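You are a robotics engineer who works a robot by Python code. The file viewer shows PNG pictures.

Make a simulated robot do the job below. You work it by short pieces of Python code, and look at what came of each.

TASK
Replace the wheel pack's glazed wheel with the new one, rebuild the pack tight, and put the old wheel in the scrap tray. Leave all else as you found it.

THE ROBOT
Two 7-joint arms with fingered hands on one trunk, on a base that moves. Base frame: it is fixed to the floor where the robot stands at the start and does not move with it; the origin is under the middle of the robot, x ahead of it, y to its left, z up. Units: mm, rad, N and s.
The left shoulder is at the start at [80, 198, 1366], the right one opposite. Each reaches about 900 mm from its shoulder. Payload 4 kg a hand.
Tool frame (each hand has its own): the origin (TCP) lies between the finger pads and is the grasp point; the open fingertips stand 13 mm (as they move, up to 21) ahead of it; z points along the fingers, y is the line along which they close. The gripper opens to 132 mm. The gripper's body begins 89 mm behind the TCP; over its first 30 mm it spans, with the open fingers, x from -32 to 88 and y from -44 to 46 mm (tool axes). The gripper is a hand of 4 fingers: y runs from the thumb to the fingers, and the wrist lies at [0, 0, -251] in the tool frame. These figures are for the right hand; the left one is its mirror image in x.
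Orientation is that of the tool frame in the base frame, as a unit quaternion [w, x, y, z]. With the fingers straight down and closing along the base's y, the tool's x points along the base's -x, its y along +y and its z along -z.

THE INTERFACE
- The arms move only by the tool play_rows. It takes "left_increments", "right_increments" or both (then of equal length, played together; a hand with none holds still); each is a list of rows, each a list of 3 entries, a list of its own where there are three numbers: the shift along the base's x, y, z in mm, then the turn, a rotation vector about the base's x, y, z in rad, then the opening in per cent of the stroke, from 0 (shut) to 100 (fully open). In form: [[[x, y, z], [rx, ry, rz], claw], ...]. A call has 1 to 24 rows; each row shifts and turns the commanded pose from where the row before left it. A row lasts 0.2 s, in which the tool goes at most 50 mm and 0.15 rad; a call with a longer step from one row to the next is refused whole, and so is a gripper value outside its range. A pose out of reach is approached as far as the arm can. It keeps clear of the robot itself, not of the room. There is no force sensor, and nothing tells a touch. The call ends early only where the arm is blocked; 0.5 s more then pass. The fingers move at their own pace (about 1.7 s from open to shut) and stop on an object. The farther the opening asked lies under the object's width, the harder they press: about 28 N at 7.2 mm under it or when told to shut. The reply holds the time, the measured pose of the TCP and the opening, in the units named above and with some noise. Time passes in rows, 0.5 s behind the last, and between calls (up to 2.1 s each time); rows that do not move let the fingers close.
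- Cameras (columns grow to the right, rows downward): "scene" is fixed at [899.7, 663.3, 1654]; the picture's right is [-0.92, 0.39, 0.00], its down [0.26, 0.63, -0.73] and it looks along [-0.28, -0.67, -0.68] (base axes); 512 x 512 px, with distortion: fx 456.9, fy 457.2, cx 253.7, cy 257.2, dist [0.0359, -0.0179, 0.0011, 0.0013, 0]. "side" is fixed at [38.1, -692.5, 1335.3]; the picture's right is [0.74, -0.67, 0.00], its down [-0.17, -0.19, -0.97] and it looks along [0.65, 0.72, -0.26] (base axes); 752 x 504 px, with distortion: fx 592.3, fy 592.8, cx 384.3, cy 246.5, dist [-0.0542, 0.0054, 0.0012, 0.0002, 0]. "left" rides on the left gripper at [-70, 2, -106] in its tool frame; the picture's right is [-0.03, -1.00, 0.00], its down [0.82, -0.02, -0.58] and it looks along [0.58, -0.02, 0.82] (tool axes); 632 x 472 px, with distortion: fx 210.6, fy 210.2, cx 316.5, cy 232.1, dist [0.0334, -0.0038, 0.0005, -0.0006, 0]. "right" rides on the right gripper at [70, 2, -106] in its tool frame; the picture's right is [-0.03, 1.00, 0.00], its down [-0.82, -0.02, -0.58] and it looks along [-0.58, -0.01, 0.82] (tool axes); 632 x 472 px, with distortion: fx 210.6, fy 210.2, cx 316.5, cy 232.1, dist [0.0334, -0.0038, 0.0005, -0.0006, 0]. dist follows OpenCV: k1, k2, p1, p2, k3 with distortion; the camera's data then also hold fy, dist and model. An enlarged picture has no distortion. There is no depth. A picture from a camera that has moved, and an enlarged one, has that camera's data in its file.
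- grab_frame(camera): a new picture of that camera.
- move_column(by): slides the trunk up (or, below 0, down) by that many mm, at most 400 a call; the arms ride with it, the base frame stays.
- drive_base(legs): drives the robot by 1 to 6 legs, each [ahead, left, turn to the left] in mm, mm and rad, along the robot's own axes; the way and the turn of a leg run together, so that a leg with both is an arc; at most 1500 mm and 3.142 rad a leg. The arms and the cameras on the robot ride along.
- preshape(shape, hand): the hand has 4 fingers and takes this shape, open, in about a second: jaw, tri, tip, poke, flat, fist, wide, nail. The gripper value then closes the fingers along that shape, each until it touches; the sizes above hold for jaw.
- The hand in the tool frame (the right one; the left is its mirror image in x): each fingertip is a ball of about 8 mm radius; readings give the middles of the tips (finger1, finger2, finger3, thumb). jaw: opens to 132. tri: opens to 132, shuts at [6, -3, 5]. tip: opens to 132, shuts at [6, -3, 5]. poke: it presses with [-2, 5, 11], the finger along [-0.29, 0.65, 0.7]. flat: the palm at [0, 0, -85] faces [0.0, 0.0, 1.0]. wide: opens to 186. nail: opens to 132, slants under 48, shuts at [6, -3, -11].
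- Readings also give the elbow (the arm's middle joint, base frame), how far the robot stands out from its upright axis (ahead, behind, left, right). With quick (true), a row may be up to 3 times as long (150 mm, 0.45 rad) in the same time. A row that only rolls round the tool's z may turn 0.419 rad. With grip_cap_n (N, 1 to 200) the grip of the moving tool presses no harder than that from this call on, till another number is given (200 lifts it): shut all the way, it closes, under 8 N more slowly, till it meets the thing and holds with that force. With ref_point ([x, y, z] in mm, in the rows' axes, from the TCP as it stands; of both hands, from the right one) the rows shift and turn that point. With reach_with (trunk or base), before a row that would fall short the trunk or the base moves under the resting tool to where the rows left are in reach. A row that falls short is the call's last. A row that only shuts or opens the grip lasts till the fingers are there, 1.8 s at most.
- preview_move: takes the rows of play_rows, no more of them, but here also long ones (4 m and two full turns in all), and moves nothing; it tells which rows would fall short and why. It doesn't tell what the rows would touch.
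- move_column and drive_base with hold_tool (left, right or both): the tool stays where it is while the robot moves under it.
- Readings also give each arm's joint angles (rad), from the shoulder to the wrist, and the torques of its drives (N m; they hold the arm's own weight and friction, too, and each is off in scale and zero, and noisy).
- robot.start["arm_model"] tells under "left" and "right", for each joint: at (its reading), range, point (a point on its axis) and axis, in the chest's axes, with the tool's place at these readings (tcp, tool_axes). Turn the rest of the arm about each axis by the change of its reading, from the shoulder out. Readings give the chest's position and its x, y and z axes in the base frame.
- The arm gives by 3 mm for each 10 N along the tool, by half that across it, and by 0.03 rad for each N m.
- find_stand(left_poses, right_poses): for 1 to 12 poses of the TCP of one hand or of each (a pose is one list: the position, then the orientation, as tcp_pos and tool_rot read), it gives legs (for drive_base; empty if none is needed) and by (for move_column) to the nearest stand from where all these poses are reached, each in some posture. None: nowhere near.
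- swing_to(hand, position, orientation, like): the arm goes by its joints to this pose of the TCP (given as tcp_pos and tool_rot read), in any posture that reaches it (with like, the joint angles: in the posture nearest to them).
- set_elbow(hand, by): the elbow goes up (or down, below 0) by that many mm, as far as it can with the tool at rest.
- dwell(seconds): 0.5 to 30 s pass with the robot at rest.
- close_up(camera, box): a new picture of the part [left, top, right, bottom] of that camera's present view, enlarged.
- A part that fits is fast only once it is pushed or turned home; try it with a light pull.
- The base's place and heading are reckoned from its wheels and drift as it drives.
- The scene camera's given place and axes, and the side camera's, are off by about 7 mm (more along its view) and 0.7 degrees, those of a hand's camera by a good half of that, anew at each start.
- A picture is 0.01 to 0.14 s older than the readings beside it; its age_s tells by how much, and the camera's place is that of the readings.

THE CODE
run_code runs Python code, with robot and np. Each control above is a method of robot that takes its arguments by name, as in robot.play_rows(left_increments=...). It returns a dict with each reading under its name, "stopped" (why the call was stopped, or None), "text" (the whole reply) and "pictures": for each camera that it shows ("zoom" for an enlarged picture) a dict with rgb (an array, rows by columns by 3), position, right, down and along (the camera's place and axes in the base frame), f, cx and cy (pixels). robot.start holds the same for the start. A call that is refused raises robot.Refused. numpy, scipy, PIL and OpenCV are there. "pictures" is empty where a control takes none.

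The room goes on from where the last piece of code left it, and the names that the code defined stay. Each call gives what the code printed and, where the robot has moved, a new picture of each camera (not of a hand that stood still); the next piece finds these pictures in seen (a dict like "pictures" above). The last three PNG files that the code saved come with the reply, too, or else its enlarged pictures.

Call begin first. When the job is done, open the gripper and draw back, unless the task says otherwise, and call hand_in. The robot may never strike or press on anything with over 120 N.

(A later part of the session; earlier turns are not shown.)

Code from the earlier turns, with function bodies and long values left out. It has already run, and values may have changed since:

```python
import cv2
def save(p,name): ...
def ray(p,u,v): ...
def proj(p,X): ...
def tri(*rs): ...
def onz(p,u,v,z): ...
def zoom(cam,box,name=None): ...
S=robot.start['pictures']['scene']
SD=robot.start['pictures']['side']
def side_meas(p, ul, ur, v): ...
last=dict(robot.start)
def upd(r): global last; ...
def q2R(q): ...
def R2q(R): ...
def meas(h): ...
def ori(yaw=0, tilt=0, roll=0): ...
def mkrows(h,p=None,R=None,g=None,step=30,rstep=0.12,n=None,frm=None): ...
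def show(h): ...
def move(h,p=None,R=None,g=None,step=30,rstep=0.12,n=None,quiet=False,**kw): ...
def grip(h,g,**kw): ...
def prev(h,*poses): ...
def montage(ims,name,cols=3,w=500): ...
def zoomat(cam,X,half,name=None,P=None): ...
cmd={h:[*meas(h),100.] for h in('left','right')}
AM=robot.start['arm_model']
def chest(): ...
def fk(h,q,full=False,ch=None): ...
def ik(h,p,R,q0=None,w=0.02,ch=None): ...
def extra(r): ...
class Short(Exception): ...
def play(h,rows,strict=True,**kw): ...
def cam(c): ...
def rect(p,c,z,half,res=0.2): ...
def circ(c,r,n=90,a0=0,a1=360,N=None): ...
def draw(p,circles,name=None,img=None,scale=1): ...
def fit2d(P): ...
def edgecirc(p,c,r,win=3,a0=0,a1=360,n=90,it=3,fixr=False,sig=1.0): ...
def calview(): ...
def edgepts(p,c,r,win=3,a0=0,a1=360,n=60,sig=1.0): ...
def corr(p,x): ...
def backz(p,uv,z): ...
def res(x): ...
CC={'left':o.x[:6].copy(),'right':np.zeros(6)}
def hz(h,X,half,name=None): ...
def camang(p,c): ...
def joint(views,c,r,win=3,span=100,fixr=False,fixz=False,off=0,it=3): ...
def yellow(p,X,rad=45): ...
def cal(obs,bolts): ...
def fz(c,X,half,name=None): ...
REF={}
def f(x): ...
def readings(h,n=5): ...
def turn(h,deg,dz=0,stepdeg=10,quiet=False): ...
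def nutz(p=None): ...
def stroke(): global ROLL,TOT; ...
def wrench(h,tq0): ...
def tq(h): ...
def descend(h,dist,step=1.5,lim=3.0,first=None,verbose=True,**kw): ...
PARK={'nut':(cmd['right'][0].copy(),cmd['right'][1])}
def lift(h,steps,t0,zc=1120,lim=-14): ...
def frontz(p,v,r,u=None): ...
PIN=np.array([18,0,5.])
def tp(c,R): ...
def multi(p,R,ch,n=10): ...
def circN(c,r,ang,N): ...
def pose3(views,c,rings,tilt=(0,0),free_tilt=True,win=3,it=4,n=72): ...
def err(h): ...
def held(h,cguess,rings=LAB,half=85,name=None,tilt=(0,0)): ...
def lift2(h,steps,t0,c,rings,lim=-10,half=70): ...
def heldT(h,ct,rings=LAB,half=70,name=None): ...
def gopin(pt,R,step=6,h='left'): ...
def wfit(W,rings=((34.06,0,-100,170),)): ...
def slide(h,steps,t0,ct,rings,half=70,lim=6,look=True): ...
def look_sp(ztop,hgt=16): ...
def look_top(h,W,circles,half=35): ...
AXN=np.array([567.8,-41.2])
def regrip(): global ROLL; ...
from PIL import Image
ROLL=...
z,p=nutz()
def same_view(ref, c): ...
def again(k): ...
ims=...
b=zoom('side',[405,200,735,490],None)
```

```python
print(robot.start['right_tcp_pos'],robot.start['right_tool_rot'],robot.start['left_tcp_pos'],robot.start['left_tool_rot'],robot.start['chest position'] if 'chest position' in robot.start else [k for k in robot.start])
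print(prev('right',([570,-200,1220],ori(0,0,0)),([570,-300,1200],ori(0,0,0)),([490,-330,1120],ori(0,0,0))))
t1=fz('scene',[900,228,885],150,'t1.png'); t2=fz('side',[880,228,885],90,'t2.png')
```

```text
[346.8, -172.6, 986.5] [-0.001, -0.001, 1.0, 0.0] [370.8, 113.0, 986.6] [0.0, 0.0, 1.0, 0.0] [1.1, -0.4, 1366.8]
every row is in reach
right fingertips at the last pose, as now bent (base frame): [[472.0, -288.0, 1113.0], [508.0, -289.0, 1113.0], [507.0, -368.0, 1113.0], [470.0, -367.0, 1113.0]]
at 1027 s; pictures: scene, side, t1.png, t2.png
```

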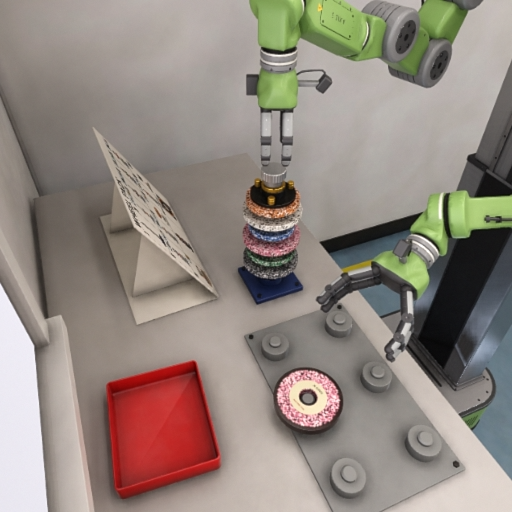

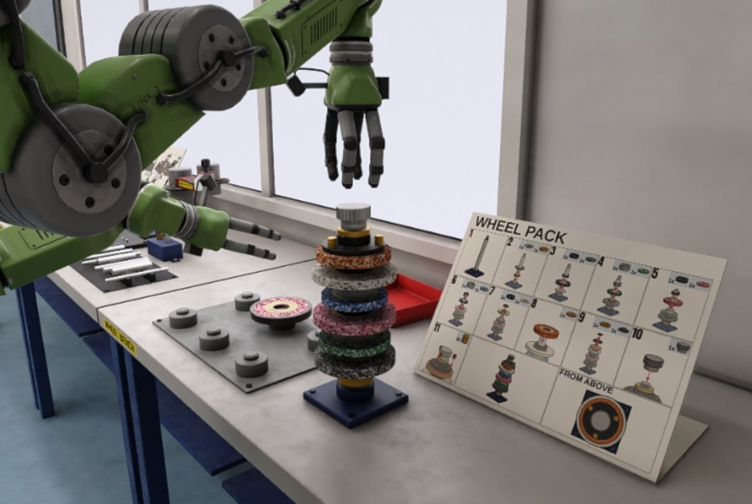

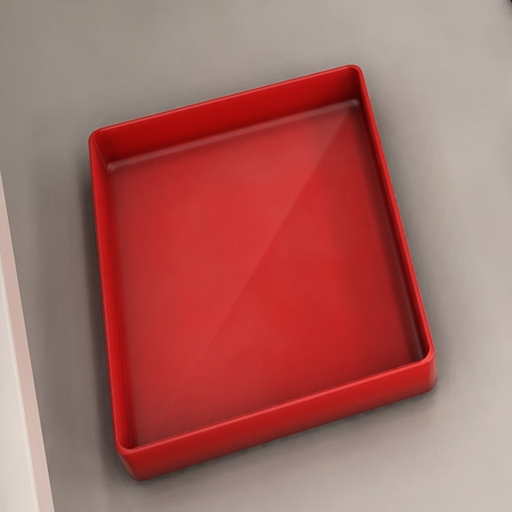

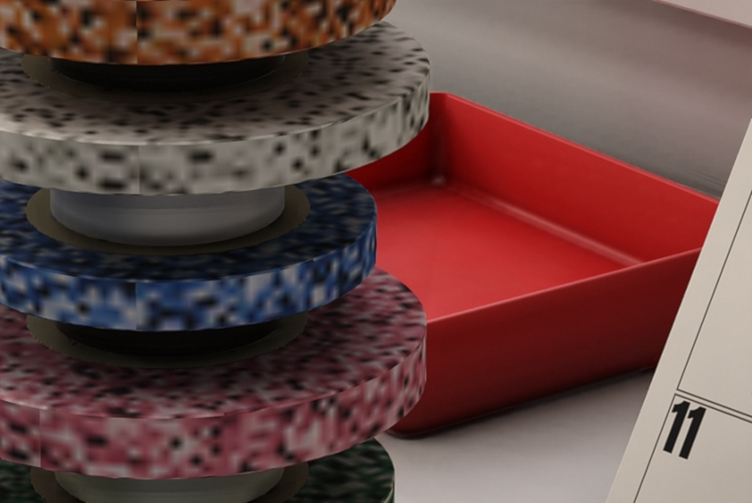

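```python
X,e=tri(ray(t1,120,449),ray(t2,442,93)); print(X,e)
ZT=X[2]
TR=np.array([onz(t1,u,v,ZT) for u,v in [(359,65),(89,133),(118,452),(436,360)]]); print(TR, TR.mean(0))
print(onz(t2,403,436,862.5))
move('right',[570,-200,1220],ori(0,0,0),step=30)
move('right',[570,-300,1200],step=30)
move('right',[470,-330,1100],step=30)
print(last['text'])
```

```text
[991.14 311.83 901.25] [0.01, 0.01]
[[806.6  135.51 901.25]
 [974.03 118.48 901.25]
 [992.36 312.92 901.25]
 [825.23 331.9  901.25]] [899.55 224.7  901.25]
[809.07 136.58 862.5 ]
right pos [ 567.9 -200.1 1217.5] err [-2.1 -0.1 -2.5] roterr(deg) [ 0.11  0.11 -0.11] w 63.3 q [0.003, 0.342, 1.616, 0.091, 1.888, 2.819, 0.314]
right pos [ 569.1 -299.3 1197.2] err [-0.9  0.7 -2.8] roterr(deg) [ 0.    0.11 -0.23] w 63.3 q [0.204, 0.335, 1.494, 0.211, 1.915, 2.787, 0.143]
right pos [ 470.1 -328.4 1098.7] err [ 0.1  1.6 -1.3] roterr(deg) [-0.   -0.11 -0.23] w 63.3 q [0.323, -0.309, 1.621, 0.716, 1.965, 2.733, 0.073]
time_s: 1031.7
left_tcp_pos: [560.5, 279.6, 1059.6]
left_tool_rot: [0.529, -0.146, 0.831, 0.092]
left_grip_width: 117.8
left_shape: wide
left_fingertips: [[-17.7, 67.6, 5.2], [18.0, 66.7, 5.6], [17.2, -67.7, 4.8], [-17.6, -67.7, 4.8]]
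left_joint angles: [0.023, -0.658, 0.826, 1.658, 2.477, 0.883, -1.335]
left_joint torques: [-0.34, 4.26, 9.65, 6.72, -0.25, -0.87, 0.03]
left_elbow: [43.2, 197.2, 1123.3]
right_tcp_pos: [470.1, -328.4, 1098.7]
right_tool_rot: [0.001, 0.002, 1.0, 0.0]
right_grip_width: 63.3
right_shape: jaw
right_fingertips: [[18.3, 38.9, 4.9], [-18.0, 39.1, 5.3], [-18.2, -39.4, 4.7], [19.2, -39.6, 4.4]]
right_joint angles: [0.323, -0.309, 1.621, 0.716, 1.965, 2.733, 0.073]
right_joint torques: [0.25, 10.16, 12.35, 7.31, -0.06, -0.05, 0.0]
right_elbow: [191.4, -235.5, 1249.8]
right joints allow a turn about the tool's z of: [2.967, -3.142]
trunk travel left (down, up): [-835.0, 5.0]
robot x, y, heading: [3.3, 1.6, -0.003]
stands out: [608.0, 275.0, 359.0, 400.0]
chest position: [2.4, 0.2, 1417.2]
chest axes: [[1.0, 0.0, -0.0012], [0.0, 1.0, 0.0003], [0.0012, -0.0003, 1.0]]
at 1032 s; pictures: scene, right, side
```

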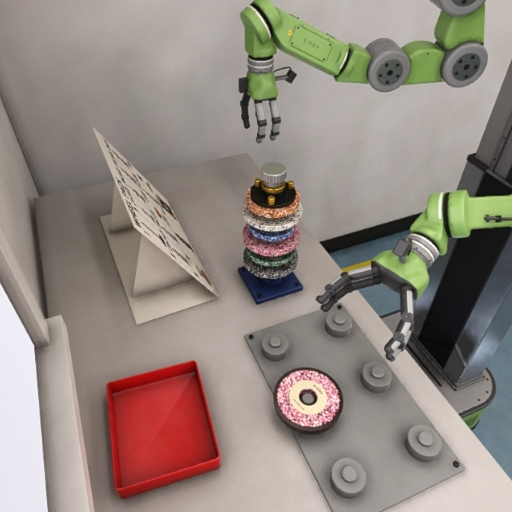

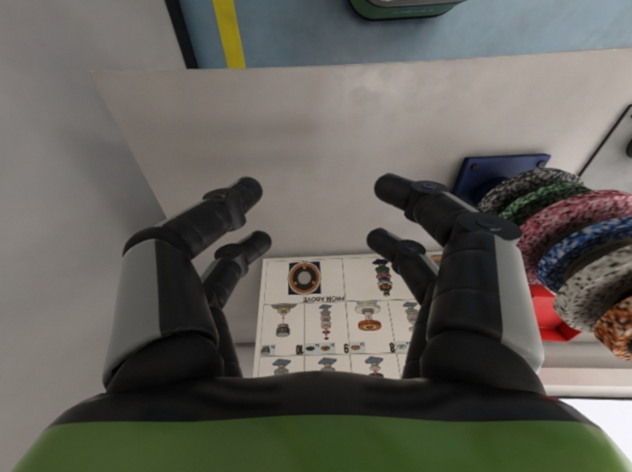

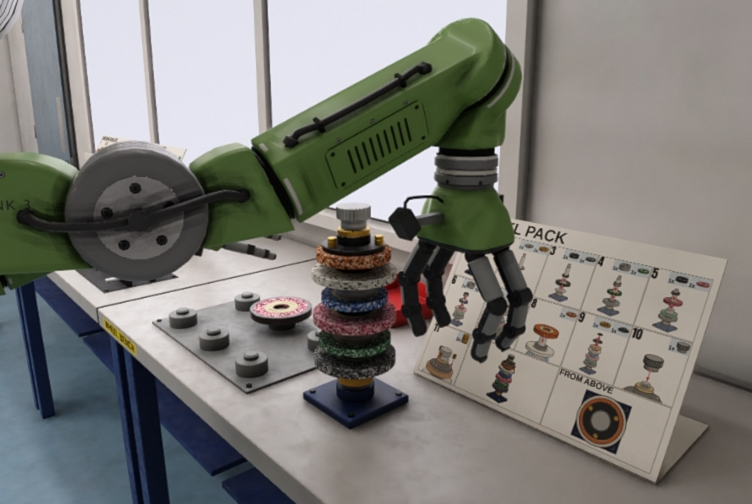

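```python
print(PARK['old']); print(AM['left']['range'])
def qw(R):
    x,y,z,w=R.as_quat(); return [w,x,y,z]
for tilt in (35,45,50):
    RS=ori(-5.7,tilt)
    poses=[[*map(float,tp(c,RS)),*map(float,qw(RS))] for c in [(643,291.5,902),(643,291.5,960),(896,225,950),(896,225,872)]]
    print(tilt, robot.find_stand(left_poses=poses)['text'])
```

```text
(array([645.79, 293.35, 918.93]), Rotation.from_matrix(array([[-0.4 , -0.34,  0.85],
                            [-0.14,  0.94,  0.31],
                            [-0.91,  0.  , -0.42]])))
[[-1.8675, 1.8675], [-1.15192, 2.16421], [-0.45379, 1.65806], [0.03491, 2.56563], [-2.86234, 2.86234], [-2.86234, 2.86234], [-3.00197, 3.00197]]
35 legs: [[225.0, 0.0, 0.0]]
by: -100.0
45 legs: [[150.0, 0.0, 0.0]]
by: -200.0
50 legs: [[150.0, 0.0, 0.0]]
by: -200.0
at 1032 s; pictures: scene, side
```

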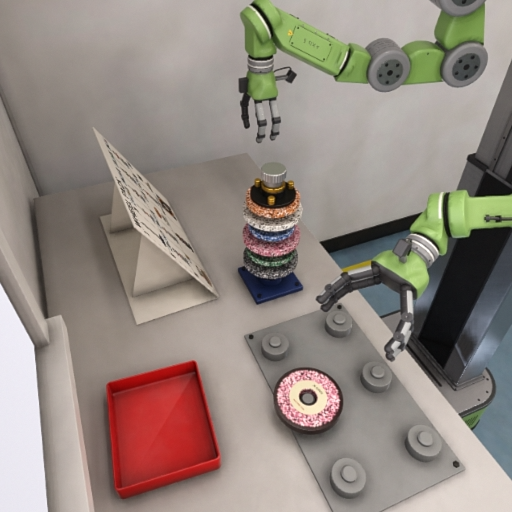

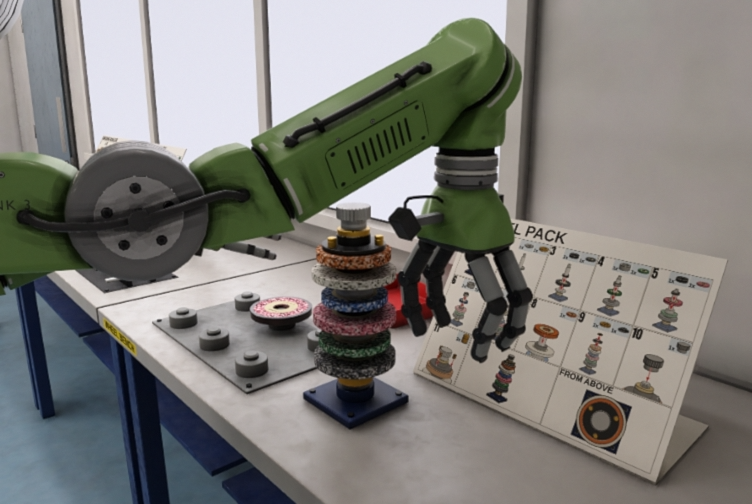

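```python
c0,C0=chest()
for tilt in (45,50):
  RS=ori(-5.7,tilt)
  for fwd in (0,50,80):
    for zc in (1300,1250,1200):
        ch=(np.array([c0[0]+fwd,c0[1],zc]),C0); q=np.array(last['left_joint angles']); out=[]
        for c in [(643,291.5,960),(643,291.5,902),(780,250,950),(895,225,950),(895,225,872)]:
            q,e1,e2=ik('left',tp(c,RS),RS,q0=q,ch=ch); P,O,pts,ax=fk('left',q,True,ch)
            out.append(f"{e1}/{e2} q4={q[3]:.2f} q6={q[5]:.2f} el=({pts[3][0]:.0f},{pts[3][2]:.0f})")
        print(tilt,fwd,zc,' | '.join(out))
```

```text
45 0 1300 0.0/0.0 q4=1.95 q6=1.80 el=(223,994) | 7.0/3.0 q4=1.92 q6=1.64 el=(205,985) | 5.0/2.1 q4=1.41 q6=1.45 el=(320,1060) | 24.1/6.6 q4=0.59 q6=0.93 el=(400,1182) | 38.7/8.2 q4=0.36 q6=0.62 el=(398,1176)
45 0 1250 0.0/0.0 q4=1.41 q6=1.80 el=(223,994) | 0.9/0.4 q4=1.99 q6=1.78 el=(220,942) | 0.0/0.0 q4=1.48 q6=1.58 el=(332,1023) | 19.2/5.1 q4=0.68 q6=1.09 el=(403,1142) | 27.7/7.3 q4=0.50 q6=0.82 el=(399,1130)
45 0 1200 0.0/0.0 q4=1.16 q6=1.83 el=(226,988) | 0.0/0.0 q4=1.47 q6=1.80 el=(223,936) | 0.0/0.0 q4=1.03 q6=1.62 el=(336,1014) | 15.1/3.8 q4=0.72 q6=1.21 el=(409,1110) | 21.8/5.9 q4=0.64 q6=1.01 el=(401,1085)
45 50 1300 0.0/0.0 q4=1.93 q6=1.85 el=(230,986) | 6.4/2.7 q4=2.10 q6=1.71 el=(215,972) | 1.0/0.4 q4=1.66 q6=1.57 el=(332,1027) | 10.2/3.9 q4=1.01 q6=1.21 el=(417,1117) | 15.6/6.6 q4=0.80 q6=0.93 el=(414,1112)
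45 50 1250 0.0/0.0 q4=1.53 q6=1.85 el=(230,986) | 0.0/0.0 q4=2.08 q6=1.85 el=(230,928) | 0.0/0.0 q4=1.65 q6=1.73 el=(348,992) | 5.8/2.1 q4=1.07 q6=1.35 el=(425,1081) | 12.4/4.9 q4=0.95 q6=1.13 el=(415,1063)
45 50 1200 0.0/0.0 q4=1.29 q6=1.88 el=(234,980) | 0.0/0.0 q4=1.58 q6=1.85 el=(230,928) | 0.0/0.0 q4=1.16 q6=1.74 el=(349,990) | 1.1/0.4 q4=1.10 q6=1.46 el=(435,1050) | 8.3/3.1 q4=1.04 q6=1.28 el=(421,1022)
45 80 1300 0.0/0.0 q4=2.01 q6=1.89 el=(236,980) | 6.5/2.7 q4=2.19 q6=1.74 el=(220,966) | 0.0/0.0 q4=1.79 q6=1.64 el=(338,1011) | 6.0/2.4 q4=1.21 q6=1.33 el=(425,1087) | 12.1/5.4 q4=1.05 q6=1.08 el=(417,1076)
45 80 1250 0.0/0.0 q4=1.63 q6=1.89 el=(236,980) | 0.0/0.0 q4=2.14 q6=1.89 el=(236,922) | 0.0/0.0 q4=1.74 q6=1.81 el=(358,977) | 1.3/0.5 q4=1.27 q6=1.46 el=(435,1050) | 8.4/3.5 q4=1.17 q6=1.25 el=(421,1031)
45 80 1200 0.0/0.0 q4=1.38 q6=1.90 el=(238,977) | 0.0/0.0 q4=1.67 q6=1.89 el=(236,922) | 0.0/0.0 q4=1.26 q6=1.81 el=(358,976) | 0.0/0.0 q4=0.86 q6=1.49 el=(439,1041) | 3.9/1.6 q4=1.24 q6=1.39 el=(430,992)
50 0 1300 6.6/2.8 q4=2.05 q6=1.72 el=(210,987) | 13.1/5.7 q4=1.97 q6=1.54 el=(191,979) | 9.0/4.0 q4=1.49 q6=1.37 el=(305,1045) | 18.9/7.4 q4=0.66 q6=0.86 el=(392,1162) | 31.3/8.3 q4=0.23 q6=0.40 el=(401,1185)
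50 0 1250 0.5/0.2 q4=2.10 q6=1.86 el=(229,947) | 7.6/3.2 q4=2.04 q6=1.69 el=(207,936) | 4.6/2.0 q4=1.55 q6=1.51 el=(318,1008) | 16.6/5.9 q4=0.80 q6=1.05 el=(393,1116) | 19.7/8.1 q4=0.49 q6=0.69 el=(396,1122)
50 0 1200 0.0/0.0 q4=1.55 q6=1.87 el=(231,945) | 1.5/0.6 q4=2.10 q6=1.83 el=(226,896) | 0.0/0.0 q4=1.60 q6=1.62 el=(333,974) | 13.6/4.5 q4=0.87 q6=1.18 el=(399,1081) | 18.0/6.7 q4=0.74 q6=0.95 el=(392,1062)
50 50 1300 6.0/2.5 q4=2.22 q6=1.80 el=(222,974) | 13.3/5.6 q4=2.14 q6=1.61 el=(200,968) | 6.0/2.7 q4=1.72 q6=1.49 el=(317,1016) | 11.8/5.1 q4=1.11 q6=1.15 el=(403,1096) | 14.8/7.5 q4=0.87 q6=0.84 el=(401,1093)
50 50 1250 0.0/0.0 q4=2.09 q6=1.93 el=(241,936) | 7.1/2.9 q4=2.21 q6=1.77 el=(219,923) | 1.0/0.4 q4=1.78 q6=1.62 el=(332,978) | 8.3/3.4 q4=1.19 q6=1.29 el=(411,1058) | 13.3/6.0 q4=1.05 q6=1.05 el=(400,1042)
50 50 1200 0.0/0.0 q4=1.66 q6=1.93 el=(241,936) | 0.4/0.1 q4=2.27 q6=1.92 el=(239,880) | 0.0/0.0 q4=1.83 q6=1.78 el=(353,945) | 4.4/1.7 q4=1.23 q6=1.41 el=(422,1025) | 10.3/4.4 q4=1.15 q6=1.21 el=(406,1001)
50 80 1300 6.2/2.5 q4=2.32 q6=1.84 el=(229,968) | 13.8/5.7 q4=2.23 q6=1.64 el=(206,964) | 4.7/2.0 q4=1.85 q6=1.54 el=(323,1002) | 8.9/3.9 q4=1.30 q6=1.25 el=(410,1069) | 13.4/6.6 q4=1.12 q6=0.99 el=(401,1060)
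50 80 1250 0.0/0.0 q4=2.17 q6=1.97 el=(248,930) | 7.3/2.9 q4=2.31 q6=1.81 el=(225,917) | 0.0/0.0 q4=1.91 q6=1.68 el=(341,963) | 5.0/2.1 q4=1.37 q6=1.39 el=(421,1032) | 10.9/4.9 q4=1.25 q6=1.17 el=(406,1014)
50 80 1200 0.0/0.0 q4=1.75 q6=1.97 el=(248,930) | 0.1/0.1 q4=2.36 q6=1.97 el=(247,873) | 0.0/0.0 q4=1.95 q6=1.86 el=(365,930) | 0.7/0.3 q4=1.40 q6=1.51 el=(434,998) | 7.3/3.1 q4=1.33 q6=1.32 el=(415,974)
at 1032 s; pictures: none, as the robot has not moved
```

```python
rng=np.random.default_rng(0); lim=np.array(AM['left']['range'])
for tilt in (30,38,45):
  RS=ori(-5.7,tilt)
  for fwd in (60,90):
    for zc in (1230,1180,1130):
        ch=(np.array([c0[0]+fwd,c0[1],zc]),C0); q=np.array(last['left_joint angles']); out=[]
        for c in [(643,291.5,960),(643,291.5,902),(780,250,950),(892,225,930),(892,225,872)]:
            q,e1,e2=ik('left',tp(c,RS),RS,q0=q,ch=ch); P,O,pts,ax=fk('left',q,True,ch)
            out.append(f"{e1}/{e2} el=({pts[3][0]:.0f},{pts[3][1]:.0f},{pts[3][2]:.0f})")
        print(tilt,fwd,zc,' | '.join(out),q.round(2))
u=zoom('side',[0,270,340,504],'u.png')
print(robot.start['text'])
```

```text
30 60 1230 0.0/0.0 el=(272,233,1042) | 0.0/0.0 el=(257,229,1016) | 0.0/0.0 el=(380,227,1080) | 0.0/0.0 el=(473,218,1166) | 8.5/1.3 el=(464,214,1126) [ 0.05  1.26 -0.21  0.57  2.84  1.29 -2.09]
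30 60 1180 0.0/0.0 el=(283,236,1023) | 0.0/0.0 el=(267,232,993) | 0.0/0.0 el=(388,228,1060) | 0.0/0.0 el=(474,218,1145) | 0.5/0.1 el=(473,218,1108) [ 0.06  1.36 -0.21  0.52  2.84  1.36 -2.13]
30 60 1130 0.0/0.0 el=(296,240,1003) | 0.0/0.0 el=(281,235,968) | 0.0/0.0 el=(398,229,1039) | 0.0/0.0 el=(476,218,1123) | 0.0/0.0 el=(474,218,1088) [ 0.06  1.29  0.1   0.35  2.81  1.45 -2.15]
30 90 1230 0.0/0.0 el=(274,228,1040) | 0.0/0.0 el=(259,223,1015) | 0.0/0.0 el=(385,225,1068) | 0.0/0.0 el=(475,217,1131) | 0.0/0.0 el=(473,217,1107) [ 0.06  0.91  0.34  0.43  2.84  1.37 -2.13]
30 90 1180 0.0/0.0 el=(289,232,1016) | 0.0/0.0 el=(272,227,986) | 0.0/0.0 el=(395,226,1044) | 0.0/0.0 el=(479,217,1104) | 0.0/0.0 el=(475,217,1076) [ 0.06  0.91  0.45  0.42  2.79  1.5  -2.17]
30 90 1130 0.0/0.0 el=(311,239,986) | 0.0/0.0 el=(295,234,949) | 0.0/0.0 el=(412,229,1015) | 0.0/0.0 el=(485,218,1076) | 0.0/0.0 el=(480,217,1042) [ 0.06  0.96  0.45  0.48  2.73  1.64 -2.22]
38 60 1230 0.0/0.0 el=(248,230,1016) | 0.0/0.0 el=(230,225,993) | 0.0/0.0 el=(354,226,1049) | 0.0/0.0 el=(447,219,1090) | 6.3/1.9 el=(439,213,1067) [ 0.05  1.07 -0.21  0.9   2.84  1.31 -2.08]
38 60 1180 0.0/0.0 el=(261,234,994) | 0.0/0.0 el=(242,228,967) | 0.0/0.0 el=(364,228,1027) | 0.0/0.0 el=(447,219,1090) | 0.2/0.1 el=(447,219,1033) [ 0.07  1.12 -0.21  0.94  2.84  1.43 -2.15]
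38 60 1130 0.0/0.0 el=(274,238,976) | 0.0/0.0 el=(255,232,944) | 0.0/0.0 el=(374,229,1008) | 0.0/0.0 el=(452,219,1069) | 0.0/0.0 el=(447,219,1032) [ 0.07  0.93  0.44  0.49  2.84  1.43 -2.15]
38 90 1230 0.0/0.0 el=(251,224,1013) | 0.0/0.0 el=(233,218,992) | 0.0/0.0 el=(359,225,1038) | 0.0/0.0 el=(448,218,1089) | 0.3/0.1 el=(447,217,1033) [ 0.07  0.95 -0.21  1.12  2.84  1.43 -2.15]
38 90 1180 0.0/0.0 el=(264,228,992) | 0.0/0.0 el=(245,222,966) | 0.0/0.0 el=(370,226,1017) | 0.0/0.0 el=(453,218,1065) | 0.0/0.0 el=(448,218,1031) [ 0.07  0.68  0.56  0.62  2.84  1.43 -2.16]
38 90 1130 0.0/0.0 el=(286,235,965) | 0.0/0.0 el=(265,229,932) | 0.0/0.0 el=(386,228,990) | 0.0/0.0 el=(461,219,1039) | 0.0/0.0 el=(453,218,1007) [ 0.07  0.72  0.67  0.56  2.8   1.53 -2.19]
45 60 1230 0.0/0.0 el=(232,228,984) | 0.0/0.0 el=(232,228,926) | 0.0/0.0 el=(352,229,986) | 3.6/1.4 el=(427,216,1047) | 8.9/3.5 el=(417,209,1032) [ 0.04  0.95 -0.21  1.09  2.84  1.25 -2.04]
45 60 1180 0.0/0.0 el=(242,231,970) | 0.0/0.0 el=(232,228,926) | 0.0/0.0 el=(352,229,985) | 0.0/0.0 el=(435,220,1023) | 4.4/1.7 el=(425,215,994) [ 0.06  0.99 -0.21  1.16  2.84  1.38 -2.11]
45 60 1130 0.0/0.0 el=(258,236,949) | 0.0/0.0 el=(236,229,920) | 0.0/0.0 el=(356,229,979) | 0.0/0.0 el=(435,220,1023) | 0.0/0.0 el=(435,220,965) [ 0.08  0.95 -0.    1.07  2.84  1.48 -2.17]
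45 90 1230 0.0/0.0 el=(238,222,978) | 0.0/0.0 el=(238,222,920) | 0.0/0.0 el=(361,228,972) | 0.0/0.0 el=(436,219,1021) | 5.2/2.2 el=(424,212,1004) [ 0.06  0.84 -0.21  1.28  2.84  1.35 -2.1 ]
45 90 1180 0.0/0.0 el=(246,225,967) | 0.0/0.0 el=(238,222,920) | 0.0/0.0 el=(361,228,972) | 0.0/0.0 el=(437,219,1019) | 0.5/0.2 el=(435,218,966) [ 0.08  0.89 -0.21  1.34  2.84  1.48 -2.17]
45 90 1130 0.0/0.0 el=(262,231,947) | 0.0/0.0 el=(239,223,919) | 0.0/0.0 el=(362,228,970) | 0.0/0.0 el=(439,219,1011) | 0.0/0.0 el=(436,219,963) [ 0.08  0.61  0.58  0.84  2.84  1.49 -2.17]
time_s: 0.0
left_tcp_pos: [370.8, 113.0, 986.6]
left_tool_rot: [0.0, 0.0, 1.0, 0.0]
left_grip_width: 131.7
left_shape: jaw
left_fingertips: [[-18.2, 74.0, 5.4], [18.0, 74.5, 5.4], [17.7, -74.1, 4.6], [-18.2, -74.2, 5.2]]
left_joint angles: [-0.279, -0.813, 1.485, 1.339, 1.998, 2.695, -2.435]
left_joint torques: [-0.02, 4.38, 11.19, 5.68, 0.05, -0.04, -0.04]
left_elbow: [88.1, 198.1, 1140.2]
right_tcp_pos: [346.8, -172.6, 986.5]
right_tool_rot: [-0.001, -0.001, 1.0, 0.0]
right_grip_width: 132.0
right_shape: jaw
right_fingertips: [[18.2, 73.9, 4.9], [-18.1, 73.3, 5.2], [-17.6, -74.0, 5.2], [18.3, -74.3, 5.1]]
right_joint angles: [-0.091, -0.951, 1.463, 1.506, 1.979, 2.714, 0.499]
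right_joint torques: [0.63, 2.47, 10.22, 7.17, 0.01, -0.09, -0.01]
right_elbow: [56.7, -198.4, 1139.3]
trunk travel left (down, up): [-775.0, 65.0]
robot x, y, heading: [3.3, 1.6, -0.003]
stands out: [466.0, 275.0, 299.0, 275.0]
chest position: [1.1, -0.4, 1366.8]
chest axes: [[1.0, 0.0, -0.0008], [0.0, 1.0, 0.0001], [0.0008, -0.0001, 1.0]]
at 1032 s; pictures: u.png
```

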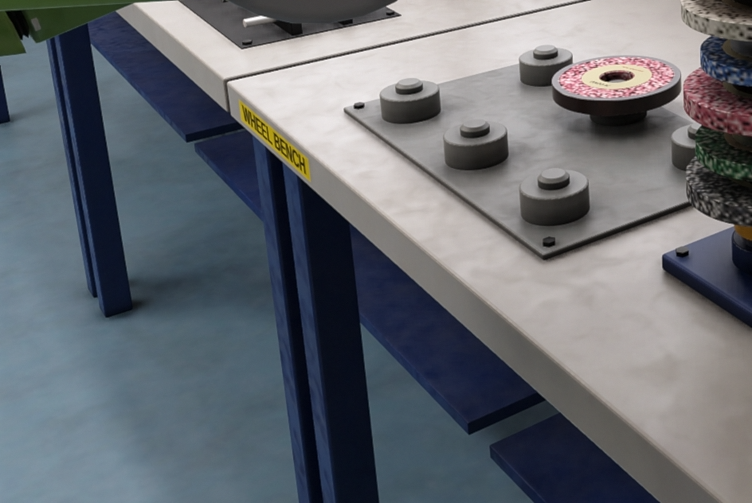

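```python
print(prev('right',([470,-330,1150],ori(0,30)),([450,-330,1200],ori(0,70)),([440,-330,1250],ori(0,85))))
q=np.array(last['right_joint angles'])
for p_,R_ in (([470,-330,1150],ori(0,30)),([450,-330,1200],ori(0,70)),([440,-330,1250],ori(0,85)),([500,-330,1250],ori(0,75))):
    q,e1,e2=ik('right',np.array(p_,float),R_,q0=q); P,O,pts,ax=fk('right',q,True); print(q.round(2),e1,e2,[np.round(a) for a in pts[3:]])
RS=ori(-5.7,33)
print(prev('left',(tp((600,291,1060),RS),RS),(tp((553,291,1060),RS),RS)))
```

```text
right hand would fall short: row 2, 3 (row 2: joint 4, 5 at its end (1 is at the shoulder); short by 20.0 mm and 0.297 rad; another posture of the arm reaches the last pose; with reach_with the robot looks for a place from which the rows are in reach)
right fingertips at the last pose, as now bent (base frame): [[443.0, -289.0, 1230.0], [446.0, -289.0, 1266.0], [446.0, -368.0, 1266.0], [443.0, -368.0, 1229.0]]
[ 0.47 -0.58  1.35  1.57  2.5   2.36  0.34] 0.0 0.0 [array([ 127., -220., 1181.]), array([ 212., -263., 1223.]), array([ 344., -330., 1368.]), array([ 379., -330., 1307.])]
[ 0.46 -0.29  0.35  2.55  2.84  1.86  0.76] 33.4 10.1 [array([  79., -196., 1091.]), array([ 151., -232., 1157.]), array([ 246., -279., 1335.]), array([ 307., -288., 1303.])]
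[ 0.2  -0.72  0.45  2.55  2.84  0.97  1.32] 53.4 13.2 [array([ -39., -173., 1120.]), array([  57., -192., 1155.]), array([ 213., -223., 1289.]), array([ 281., -239., 1280.])]
[ 0.42 -0.05  0.23  2.55  2.84  1.85  0.83] 26.7 8.3 [array([ 132., -220., 1090.]), array([ 198., -250., 1165.]), array([ 276., -284., 1354.]), array([ 341., -292., 1330.])]
every row is in reach
left fingertips at the last pose, as now bent (base frame): [[589.0, 355.0, 1082.0], [559.0, 357.0, 1062.0], [546.0, 224.0, 1063.0], [576.0, 220.0, 1082.0]]
at 1032 s; pictures: scene, side
```

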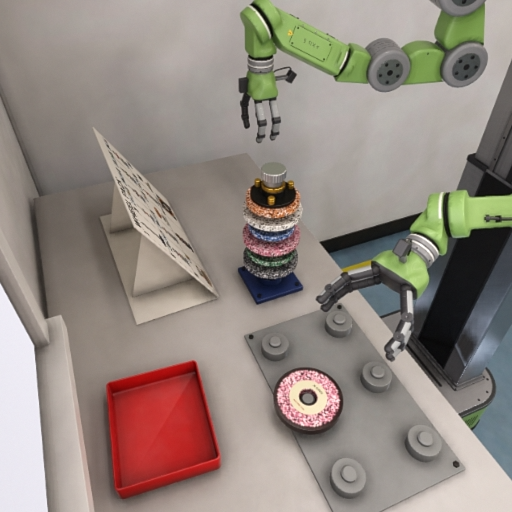

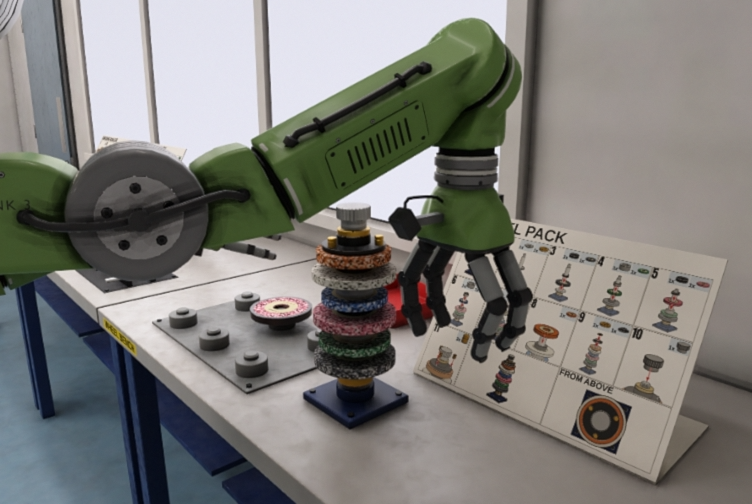

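```python
t=prev('right',([480,-330,1170],ori(0,25)),([490,-330,1260],ori(0,38))); print(t)
if 'every row is in reach' in t:
    move('right',[480,-330,1170],ori(0,25)); move('right',[490,-330,1260],ori(0,38))
    cmd['left']=[*meas('left'),cmd['left'][2]]
    move('left',tp((560,291,1070),RS),RS)
    print(last['text'])
```

```text
every row is in reach
right fingertips at the last pose, as now bent (base frame): [[479.0, -289.0, 1243.0], [507.0, -289.0, 1265.0], [507.0, -368.0, 1265.0], [478.0, -368.0, 1242.0]]
right pos [ 480.6 -327.4 1169.5] err [ 0.6  2.6 -0.5] roterr(deg) [ 0.05 -0.07 -0.22] w 63.3 q [0.419, -0.492, 1.452, 1.403, 2.311, 2.541, 0.244]
right pos [ 489.4 -328.2 1259.5] err [-0.6  1.8 -0.5] roterr(deg) [-0.03 -0.17 -0.25] w 63.3 q [0.473, -0.431, 1.487, 1.534, 2.409, 2.571, 0.272]
left pos [ 573.6  291.2 1084. ] err [1.29 1.43 0.  ] roterr(deg) [ 0.17 -0.18  0.25] w 117.8 q [0.29, -0.417, 1.285, 1.196, 2.768, 1.831, -2.489]
time_s: 1035.9
left_tcp_pos: [573.6, 291.2, 1084.0]
left_tool_rot: [0.285, 0.046, 0.957, -0.012]
left_grip_width: 117.8
left_shape: wide
left_fingertips: [[-17.7, 67.6, 5.2], [18.0, 66.7, 5.6], [17.2, -67.7, 4.8], [-17.6, -67.7, 4.8]]
left_joint angles: [0.29, -0.417, 1.285, 1.196, 2.768, 1.831, -2.489]
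left_joint torques: [-0.17, 7.83, 12.44, 6.21, 0.16, -0.29, 0.07]
left_elbow: [160.1, 220.4, 1183.8]
right_tcp_pos: [491.6, -328.3, 1259.7]
right_tool_rot: [0.327, 0.002, 0.945, -0.001]
right_grip_width: 63.3
right_shape: jaw
right_fingertips: [[18.3, 38.9, 4.9], [-18.0, 39.1, 5.3], [-18.2, -39.4, 4.7], [19.2, -39.6, 4.4]]
right_joint angles: [0.475, -0.435, 1.487, 1.539, 2.41, 2.571, 0.271]
right_joint torques: [0.81, 6.27, 10.96, 6.23, 0.1, -0.18, -0.08]
right_elbow: [161.4, -239.7, 1215.7]
left joints allow a turn about the tool's z of: [0.524, -5.585]
trunk travel left (down, up): [-829.0, 11.0]
robot x, y, heading: [3.3, 1.6, -0.003]
stands out: [611.0, 275.0, 373.0, 399.0]
chest position: [3.6, 0.6, 1420.7]
chest axes: [[1.0, 0.0, -0.0022], [0.0, 1.0, -0.0001], [0.0022, 0.0001, 1.0]]
at 1036 s; pictures: scene, right, left, side
```

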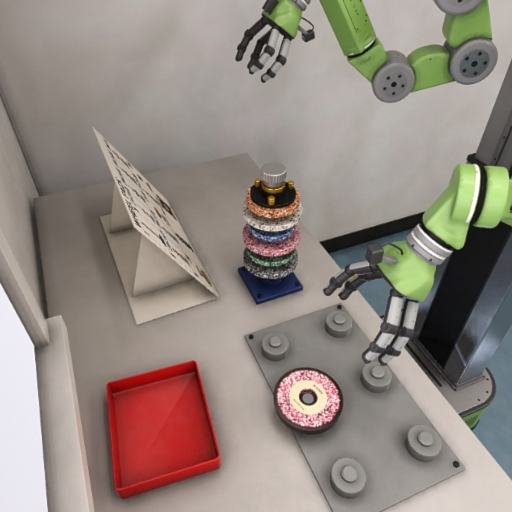

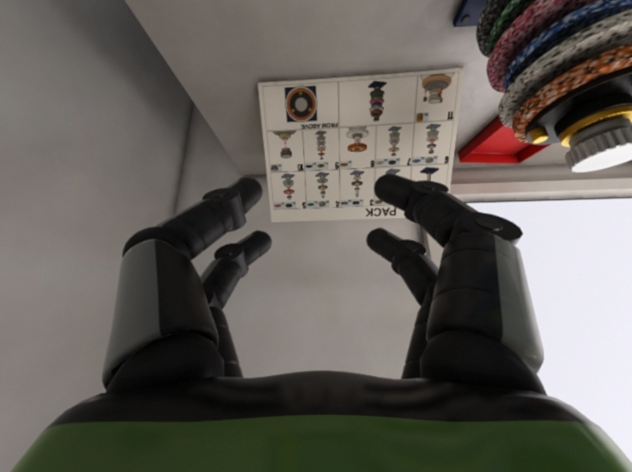

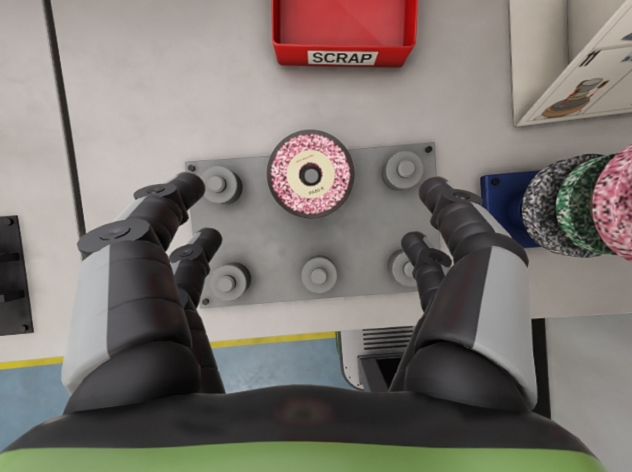

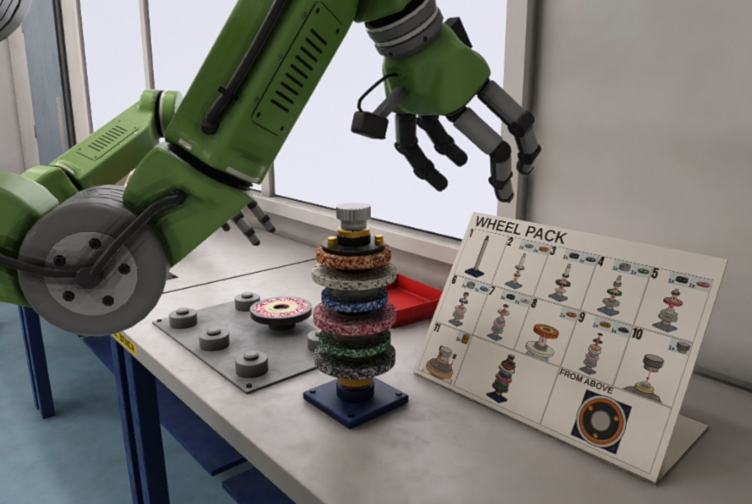

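```python
c_a,t_a,p_=held('left',np.array([643,291.5,907.]),half=80)
r=robot.drive_base(legs=[[88,0,0]]); upd(r); print(r['stopped'], r['robot x, y, heading'])
cmd['left']=[*meas('left'),cmd['left'][2]]; cmd['right']=[*meas('right'),cmd['right'][2]]
move('left',tp((643,291,1000),RS),RS)
r=robot.move_column(by=-200,hold_tool='left'); upd(r); print(r['text'])
cmd['left']=[*meas('left'),cmd['left'][2]]; cmd['right']=[*meas('right'),cmd['right'][2]]
c_b,t_b,p_=held('left',np.array([643,291.5,907.]),half=80)
draw(p_,[(c_b,34.06),(c_b,62.5)],'w.png')
```

```text
held c [642.93 292.69 907.51] tilt [-0.2  -0.25] res 0.088 in tool [ 38.89   7.49 185.44]
None [87.7, 0.6, 0.001]
left pos [ 652.5  288.1 1014.8] err [-2.81 -1.67  0.8 ] roterr(deg) [-0.02 -0.17  0.08] w 117.8 q [0.291, -0.44, 1.136, 1.223, 2.859, 1.653, -2.442]
time_s: 1043.8
left_tcp_pos: [652.0, 288.8, 1016.0]
left_tool_rot: [0.285, 0.048, 0.957, -0.014]
left_grip_width: 117.8
left_shape: wide
left_fingertips: [[-17.7, 67.6, 5.2], [18.0, 66.7, 5.6], [17.2, -67.7, 4.8], [-17.6, -67.7, 4.8]]
left_joint angles: [0.293, -0.375, 1.297, 1.272, 2.679, 2.025, -2.564]
left_joint torques: [-0.06, 8.44, 12.18, 5.84, 0.24, -0.38, 0.0]
left_elbow: [255.3, 226.0, 1079.8]
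right_tcp_pos: [577.2, -326.1, 1137.2]
right_tool_rot: [0.328, 0.003, 0.945, -0.001]
right_grip_width: 63.3
right_shape: jaw
right_fingertips: [[18.3, 38.9, 4.9], [-18.0, 39.1, 5.3], [-18.2, -39.4, 4.7], [19.2, -39.6, 4.4]]
right_joint angles: [0.473, -0.412, 1.412, 1.592, 2.409, 2.571, 0.272]
right_joint torques: [0.36, 7.25, 10.42, 5.92, 0.18, -0.25, 0.0]
right_elbow: [249.1, -240.2, 1094.8]
right hand out of reach, approached as far as the arm can: row 1
trunk travel left (down, up): [-718.0, 122.0]
robot x, y, heading: [88.9, -0.1, -0.001]
stands out: [603.0, 275.0, 370.0, 399.0]
chest position: [88.1, 0.3, 1308.7]
chest axes: [[1.0, 0.0005, -0.0016], [-0.0005, 1.0, 0.0001], [0.0016, -0.0001, 1.0]]
held c [639.83 292.71 907.96] tilt [ 0.16 -1.56] res 0.086 in tool [69.57  2.62 83.6 ]
at 1044 s; pictures: scene, right, left, side, w.png
```

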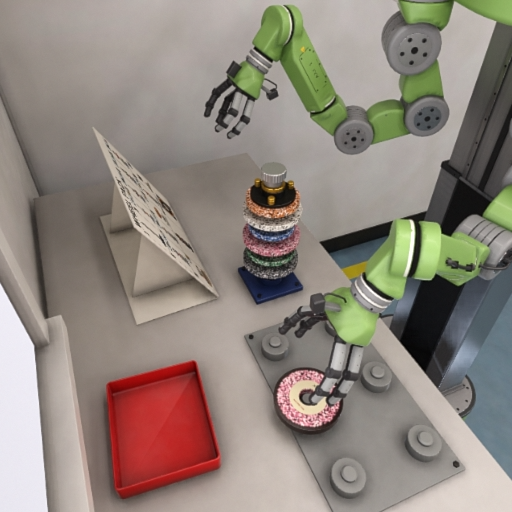

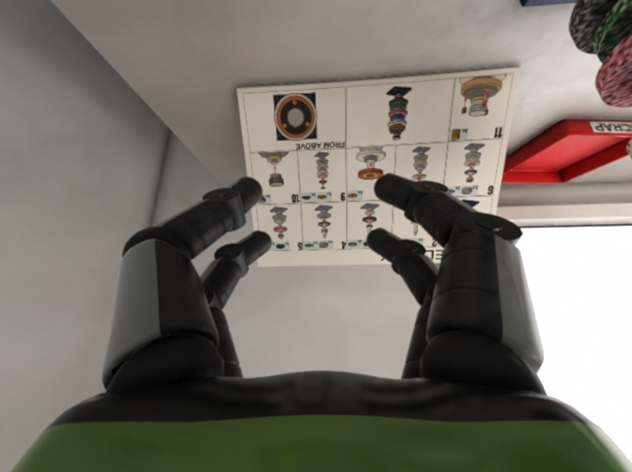

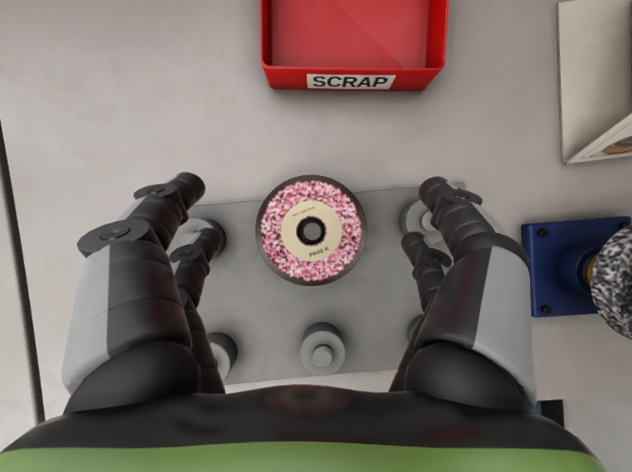

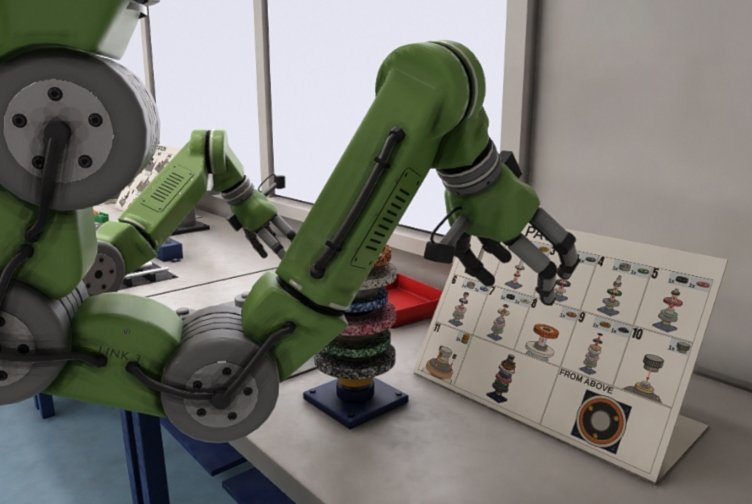

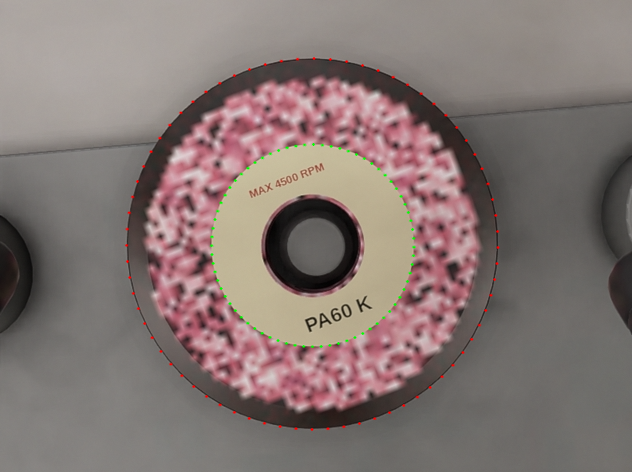

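```python
r=robot.move_column(by=-90,hold_tool='left'); upd(r); print(r['stopped']); print(r['text'])
cmd['left']=[*meas('left'),cmd['left'][2]]; cmd['right']=[*meas('right'),cmd['right'][2]]
print(prev('left',(tp((640,292.7,960),RS),RS),(tp((640,292.7,902),RS),RS),(tp((640,292.7,950),RS),RS),(tp((780,250,950),RS),RS),(tp((895,225,940),RS),RS),(tp((895,225,870),RS),RS)))
```

```text
None
time_s: 1047.6
left_tcp_pos: [652.0, 289.1, 1016.4]
left_tool_rot: [0.285, 0.048, 0.957, -0.014]
left_grip_width: 117.8
left_shape: wide
left_fingertips: [[-17.7, 67.6, 5.2], [18.0, 66.7, 5.6], [17.2, -67.7, 4.8], [-17.6, -67.7, 4.8]]
left_joint angles: [0.293, -0.279, 1.408, 1.223, 2.538, 2.271, -2.676]
left_joint torques: [-0.07, 9.26, 12.13, 5.23, 0.2, -0.3, 0.01]
left_elbow: [282.5, 232.6, 1039.1]
right_tcp_pos: [577.0, -327.1, 1053.4]
right_tool_rot: [0.328, 0.003, 0.945, -0.001]
right_grip_width: 63.3
right_shape: jaw
right_fingertips: [[18.3, 38.9, 4.9], [-18.0, 39.1, 5.3], [-18.2, -39.4, 4.7], [19.2, -39.6, 4.4]]
right_joint angles: [0.475, -0.389, 1.314, 1.66, 2.423, 2.553, 0.283]
right_joint torques: [0.38, 7.18, 10.49, 6.14, 0.18, -0.25, -0.02]
right_elbow: [247.9, -235.0, 1013.2]
right hand out of reach, approached as far as the arm can: row 1
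trunk travel left (down, up): [-649.0, 191.0]
robot x, y, heading: [88.9, -0.1, -0.001]
stands out: [603.0, 275.0, 370.0, 399.0]
chest position: [88.0, 0.6, 1239.5]
chest axes: [[1.0, 0.0005, -0.0017], [-0.0005, 1.0, 0.0], [0.0017, 0.0, 1.0]]
every row is in reach
left fingertips at the last pose, as now bent (base frame): [[931.0, 290.0, 890.0], [902.0, 292.0, 870.0], [888.0, 158.0, 871.0], [918.0, 154.0, 891.0]]
at 1048 s; pictures: scene, right, side
```

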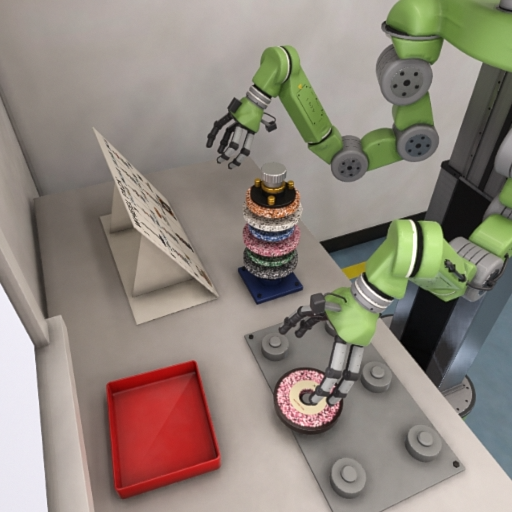

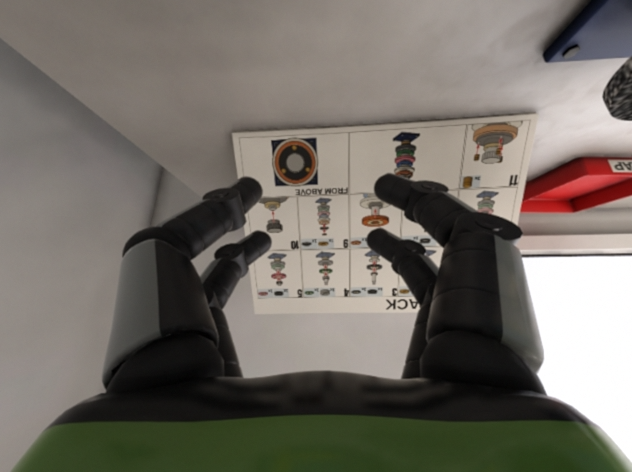

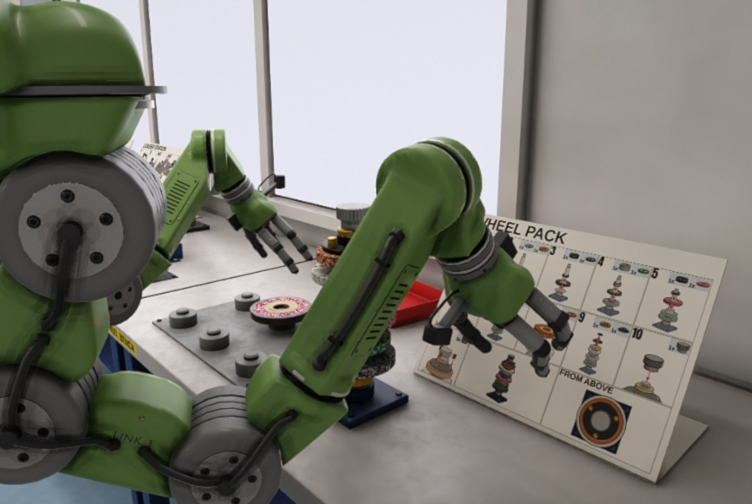

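```python
grip('left',77)
cmd['left'][1]=RS
move('left',tp((640,292.7,945),RS),RS,step=20)
c_,t_,p_=held('left',np.array([640,292.7,907.7]),half=85)
P,R=meas('left'); print('pin',P+R.apply(PIN))
e=P+R.apply(PIN)-np.array([640,292.7,945]); print(e)
tgt=np.array([c_[0],c_[1],c_[2]-5.5])
move('left',tp(tgt-e+[0,0,14],RS),step=12)
P,R=meas('left'); print('pin',P+R.apply(PIN))
c_2,t_,p_=held('left',c_,half=85)
draw(p_,[(c_2,34.06),(c_2,62.5)],'w.png')
s1=fz('scene',[643,291.5,910],110,'s1.png')
```

```text
left w 139.7 tips [[-17.8, 79.5, 2.5], [17.9, 80.2, 2.7], [17.9, -80.3, 2.2], [-17.7, -80.0, 2.5]]
left pos [651.7 291.2 958.8] err [-0.61 -0.27 -0.2 ] roterr(deg) [ 0.03  0.08 -0.03] w 139.7 q [0.3, -0.335, 1.267, 1.307, 2.644, 2.096, -2.599]
held c [641.82 293.39 908.29] tilt [-0.76  0.55] res 0.076 in tool [35.88  1.18 36.94]
pin [639.37 292.44 944.82]
[-0.63 -0.26 -0.18]
left pos [654.2 292.9 932.7] err [-0.57  0.48  1.74] roterr(deg) [-0.08  0.09 -0.06] w 139.7 q [0.302, -0.339, 1.201, 1.318, 2.691, 2.009, -2.564]
pin [641.87 294.12 918.72]
held c [642.58 292.26 907.28] tilt [-0.46 -1.  ] res 0.072 in tool [23.47 -1.77 15.1 ]
at 1051 s; pictures: scene, left, side, w.png, s1.png
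```

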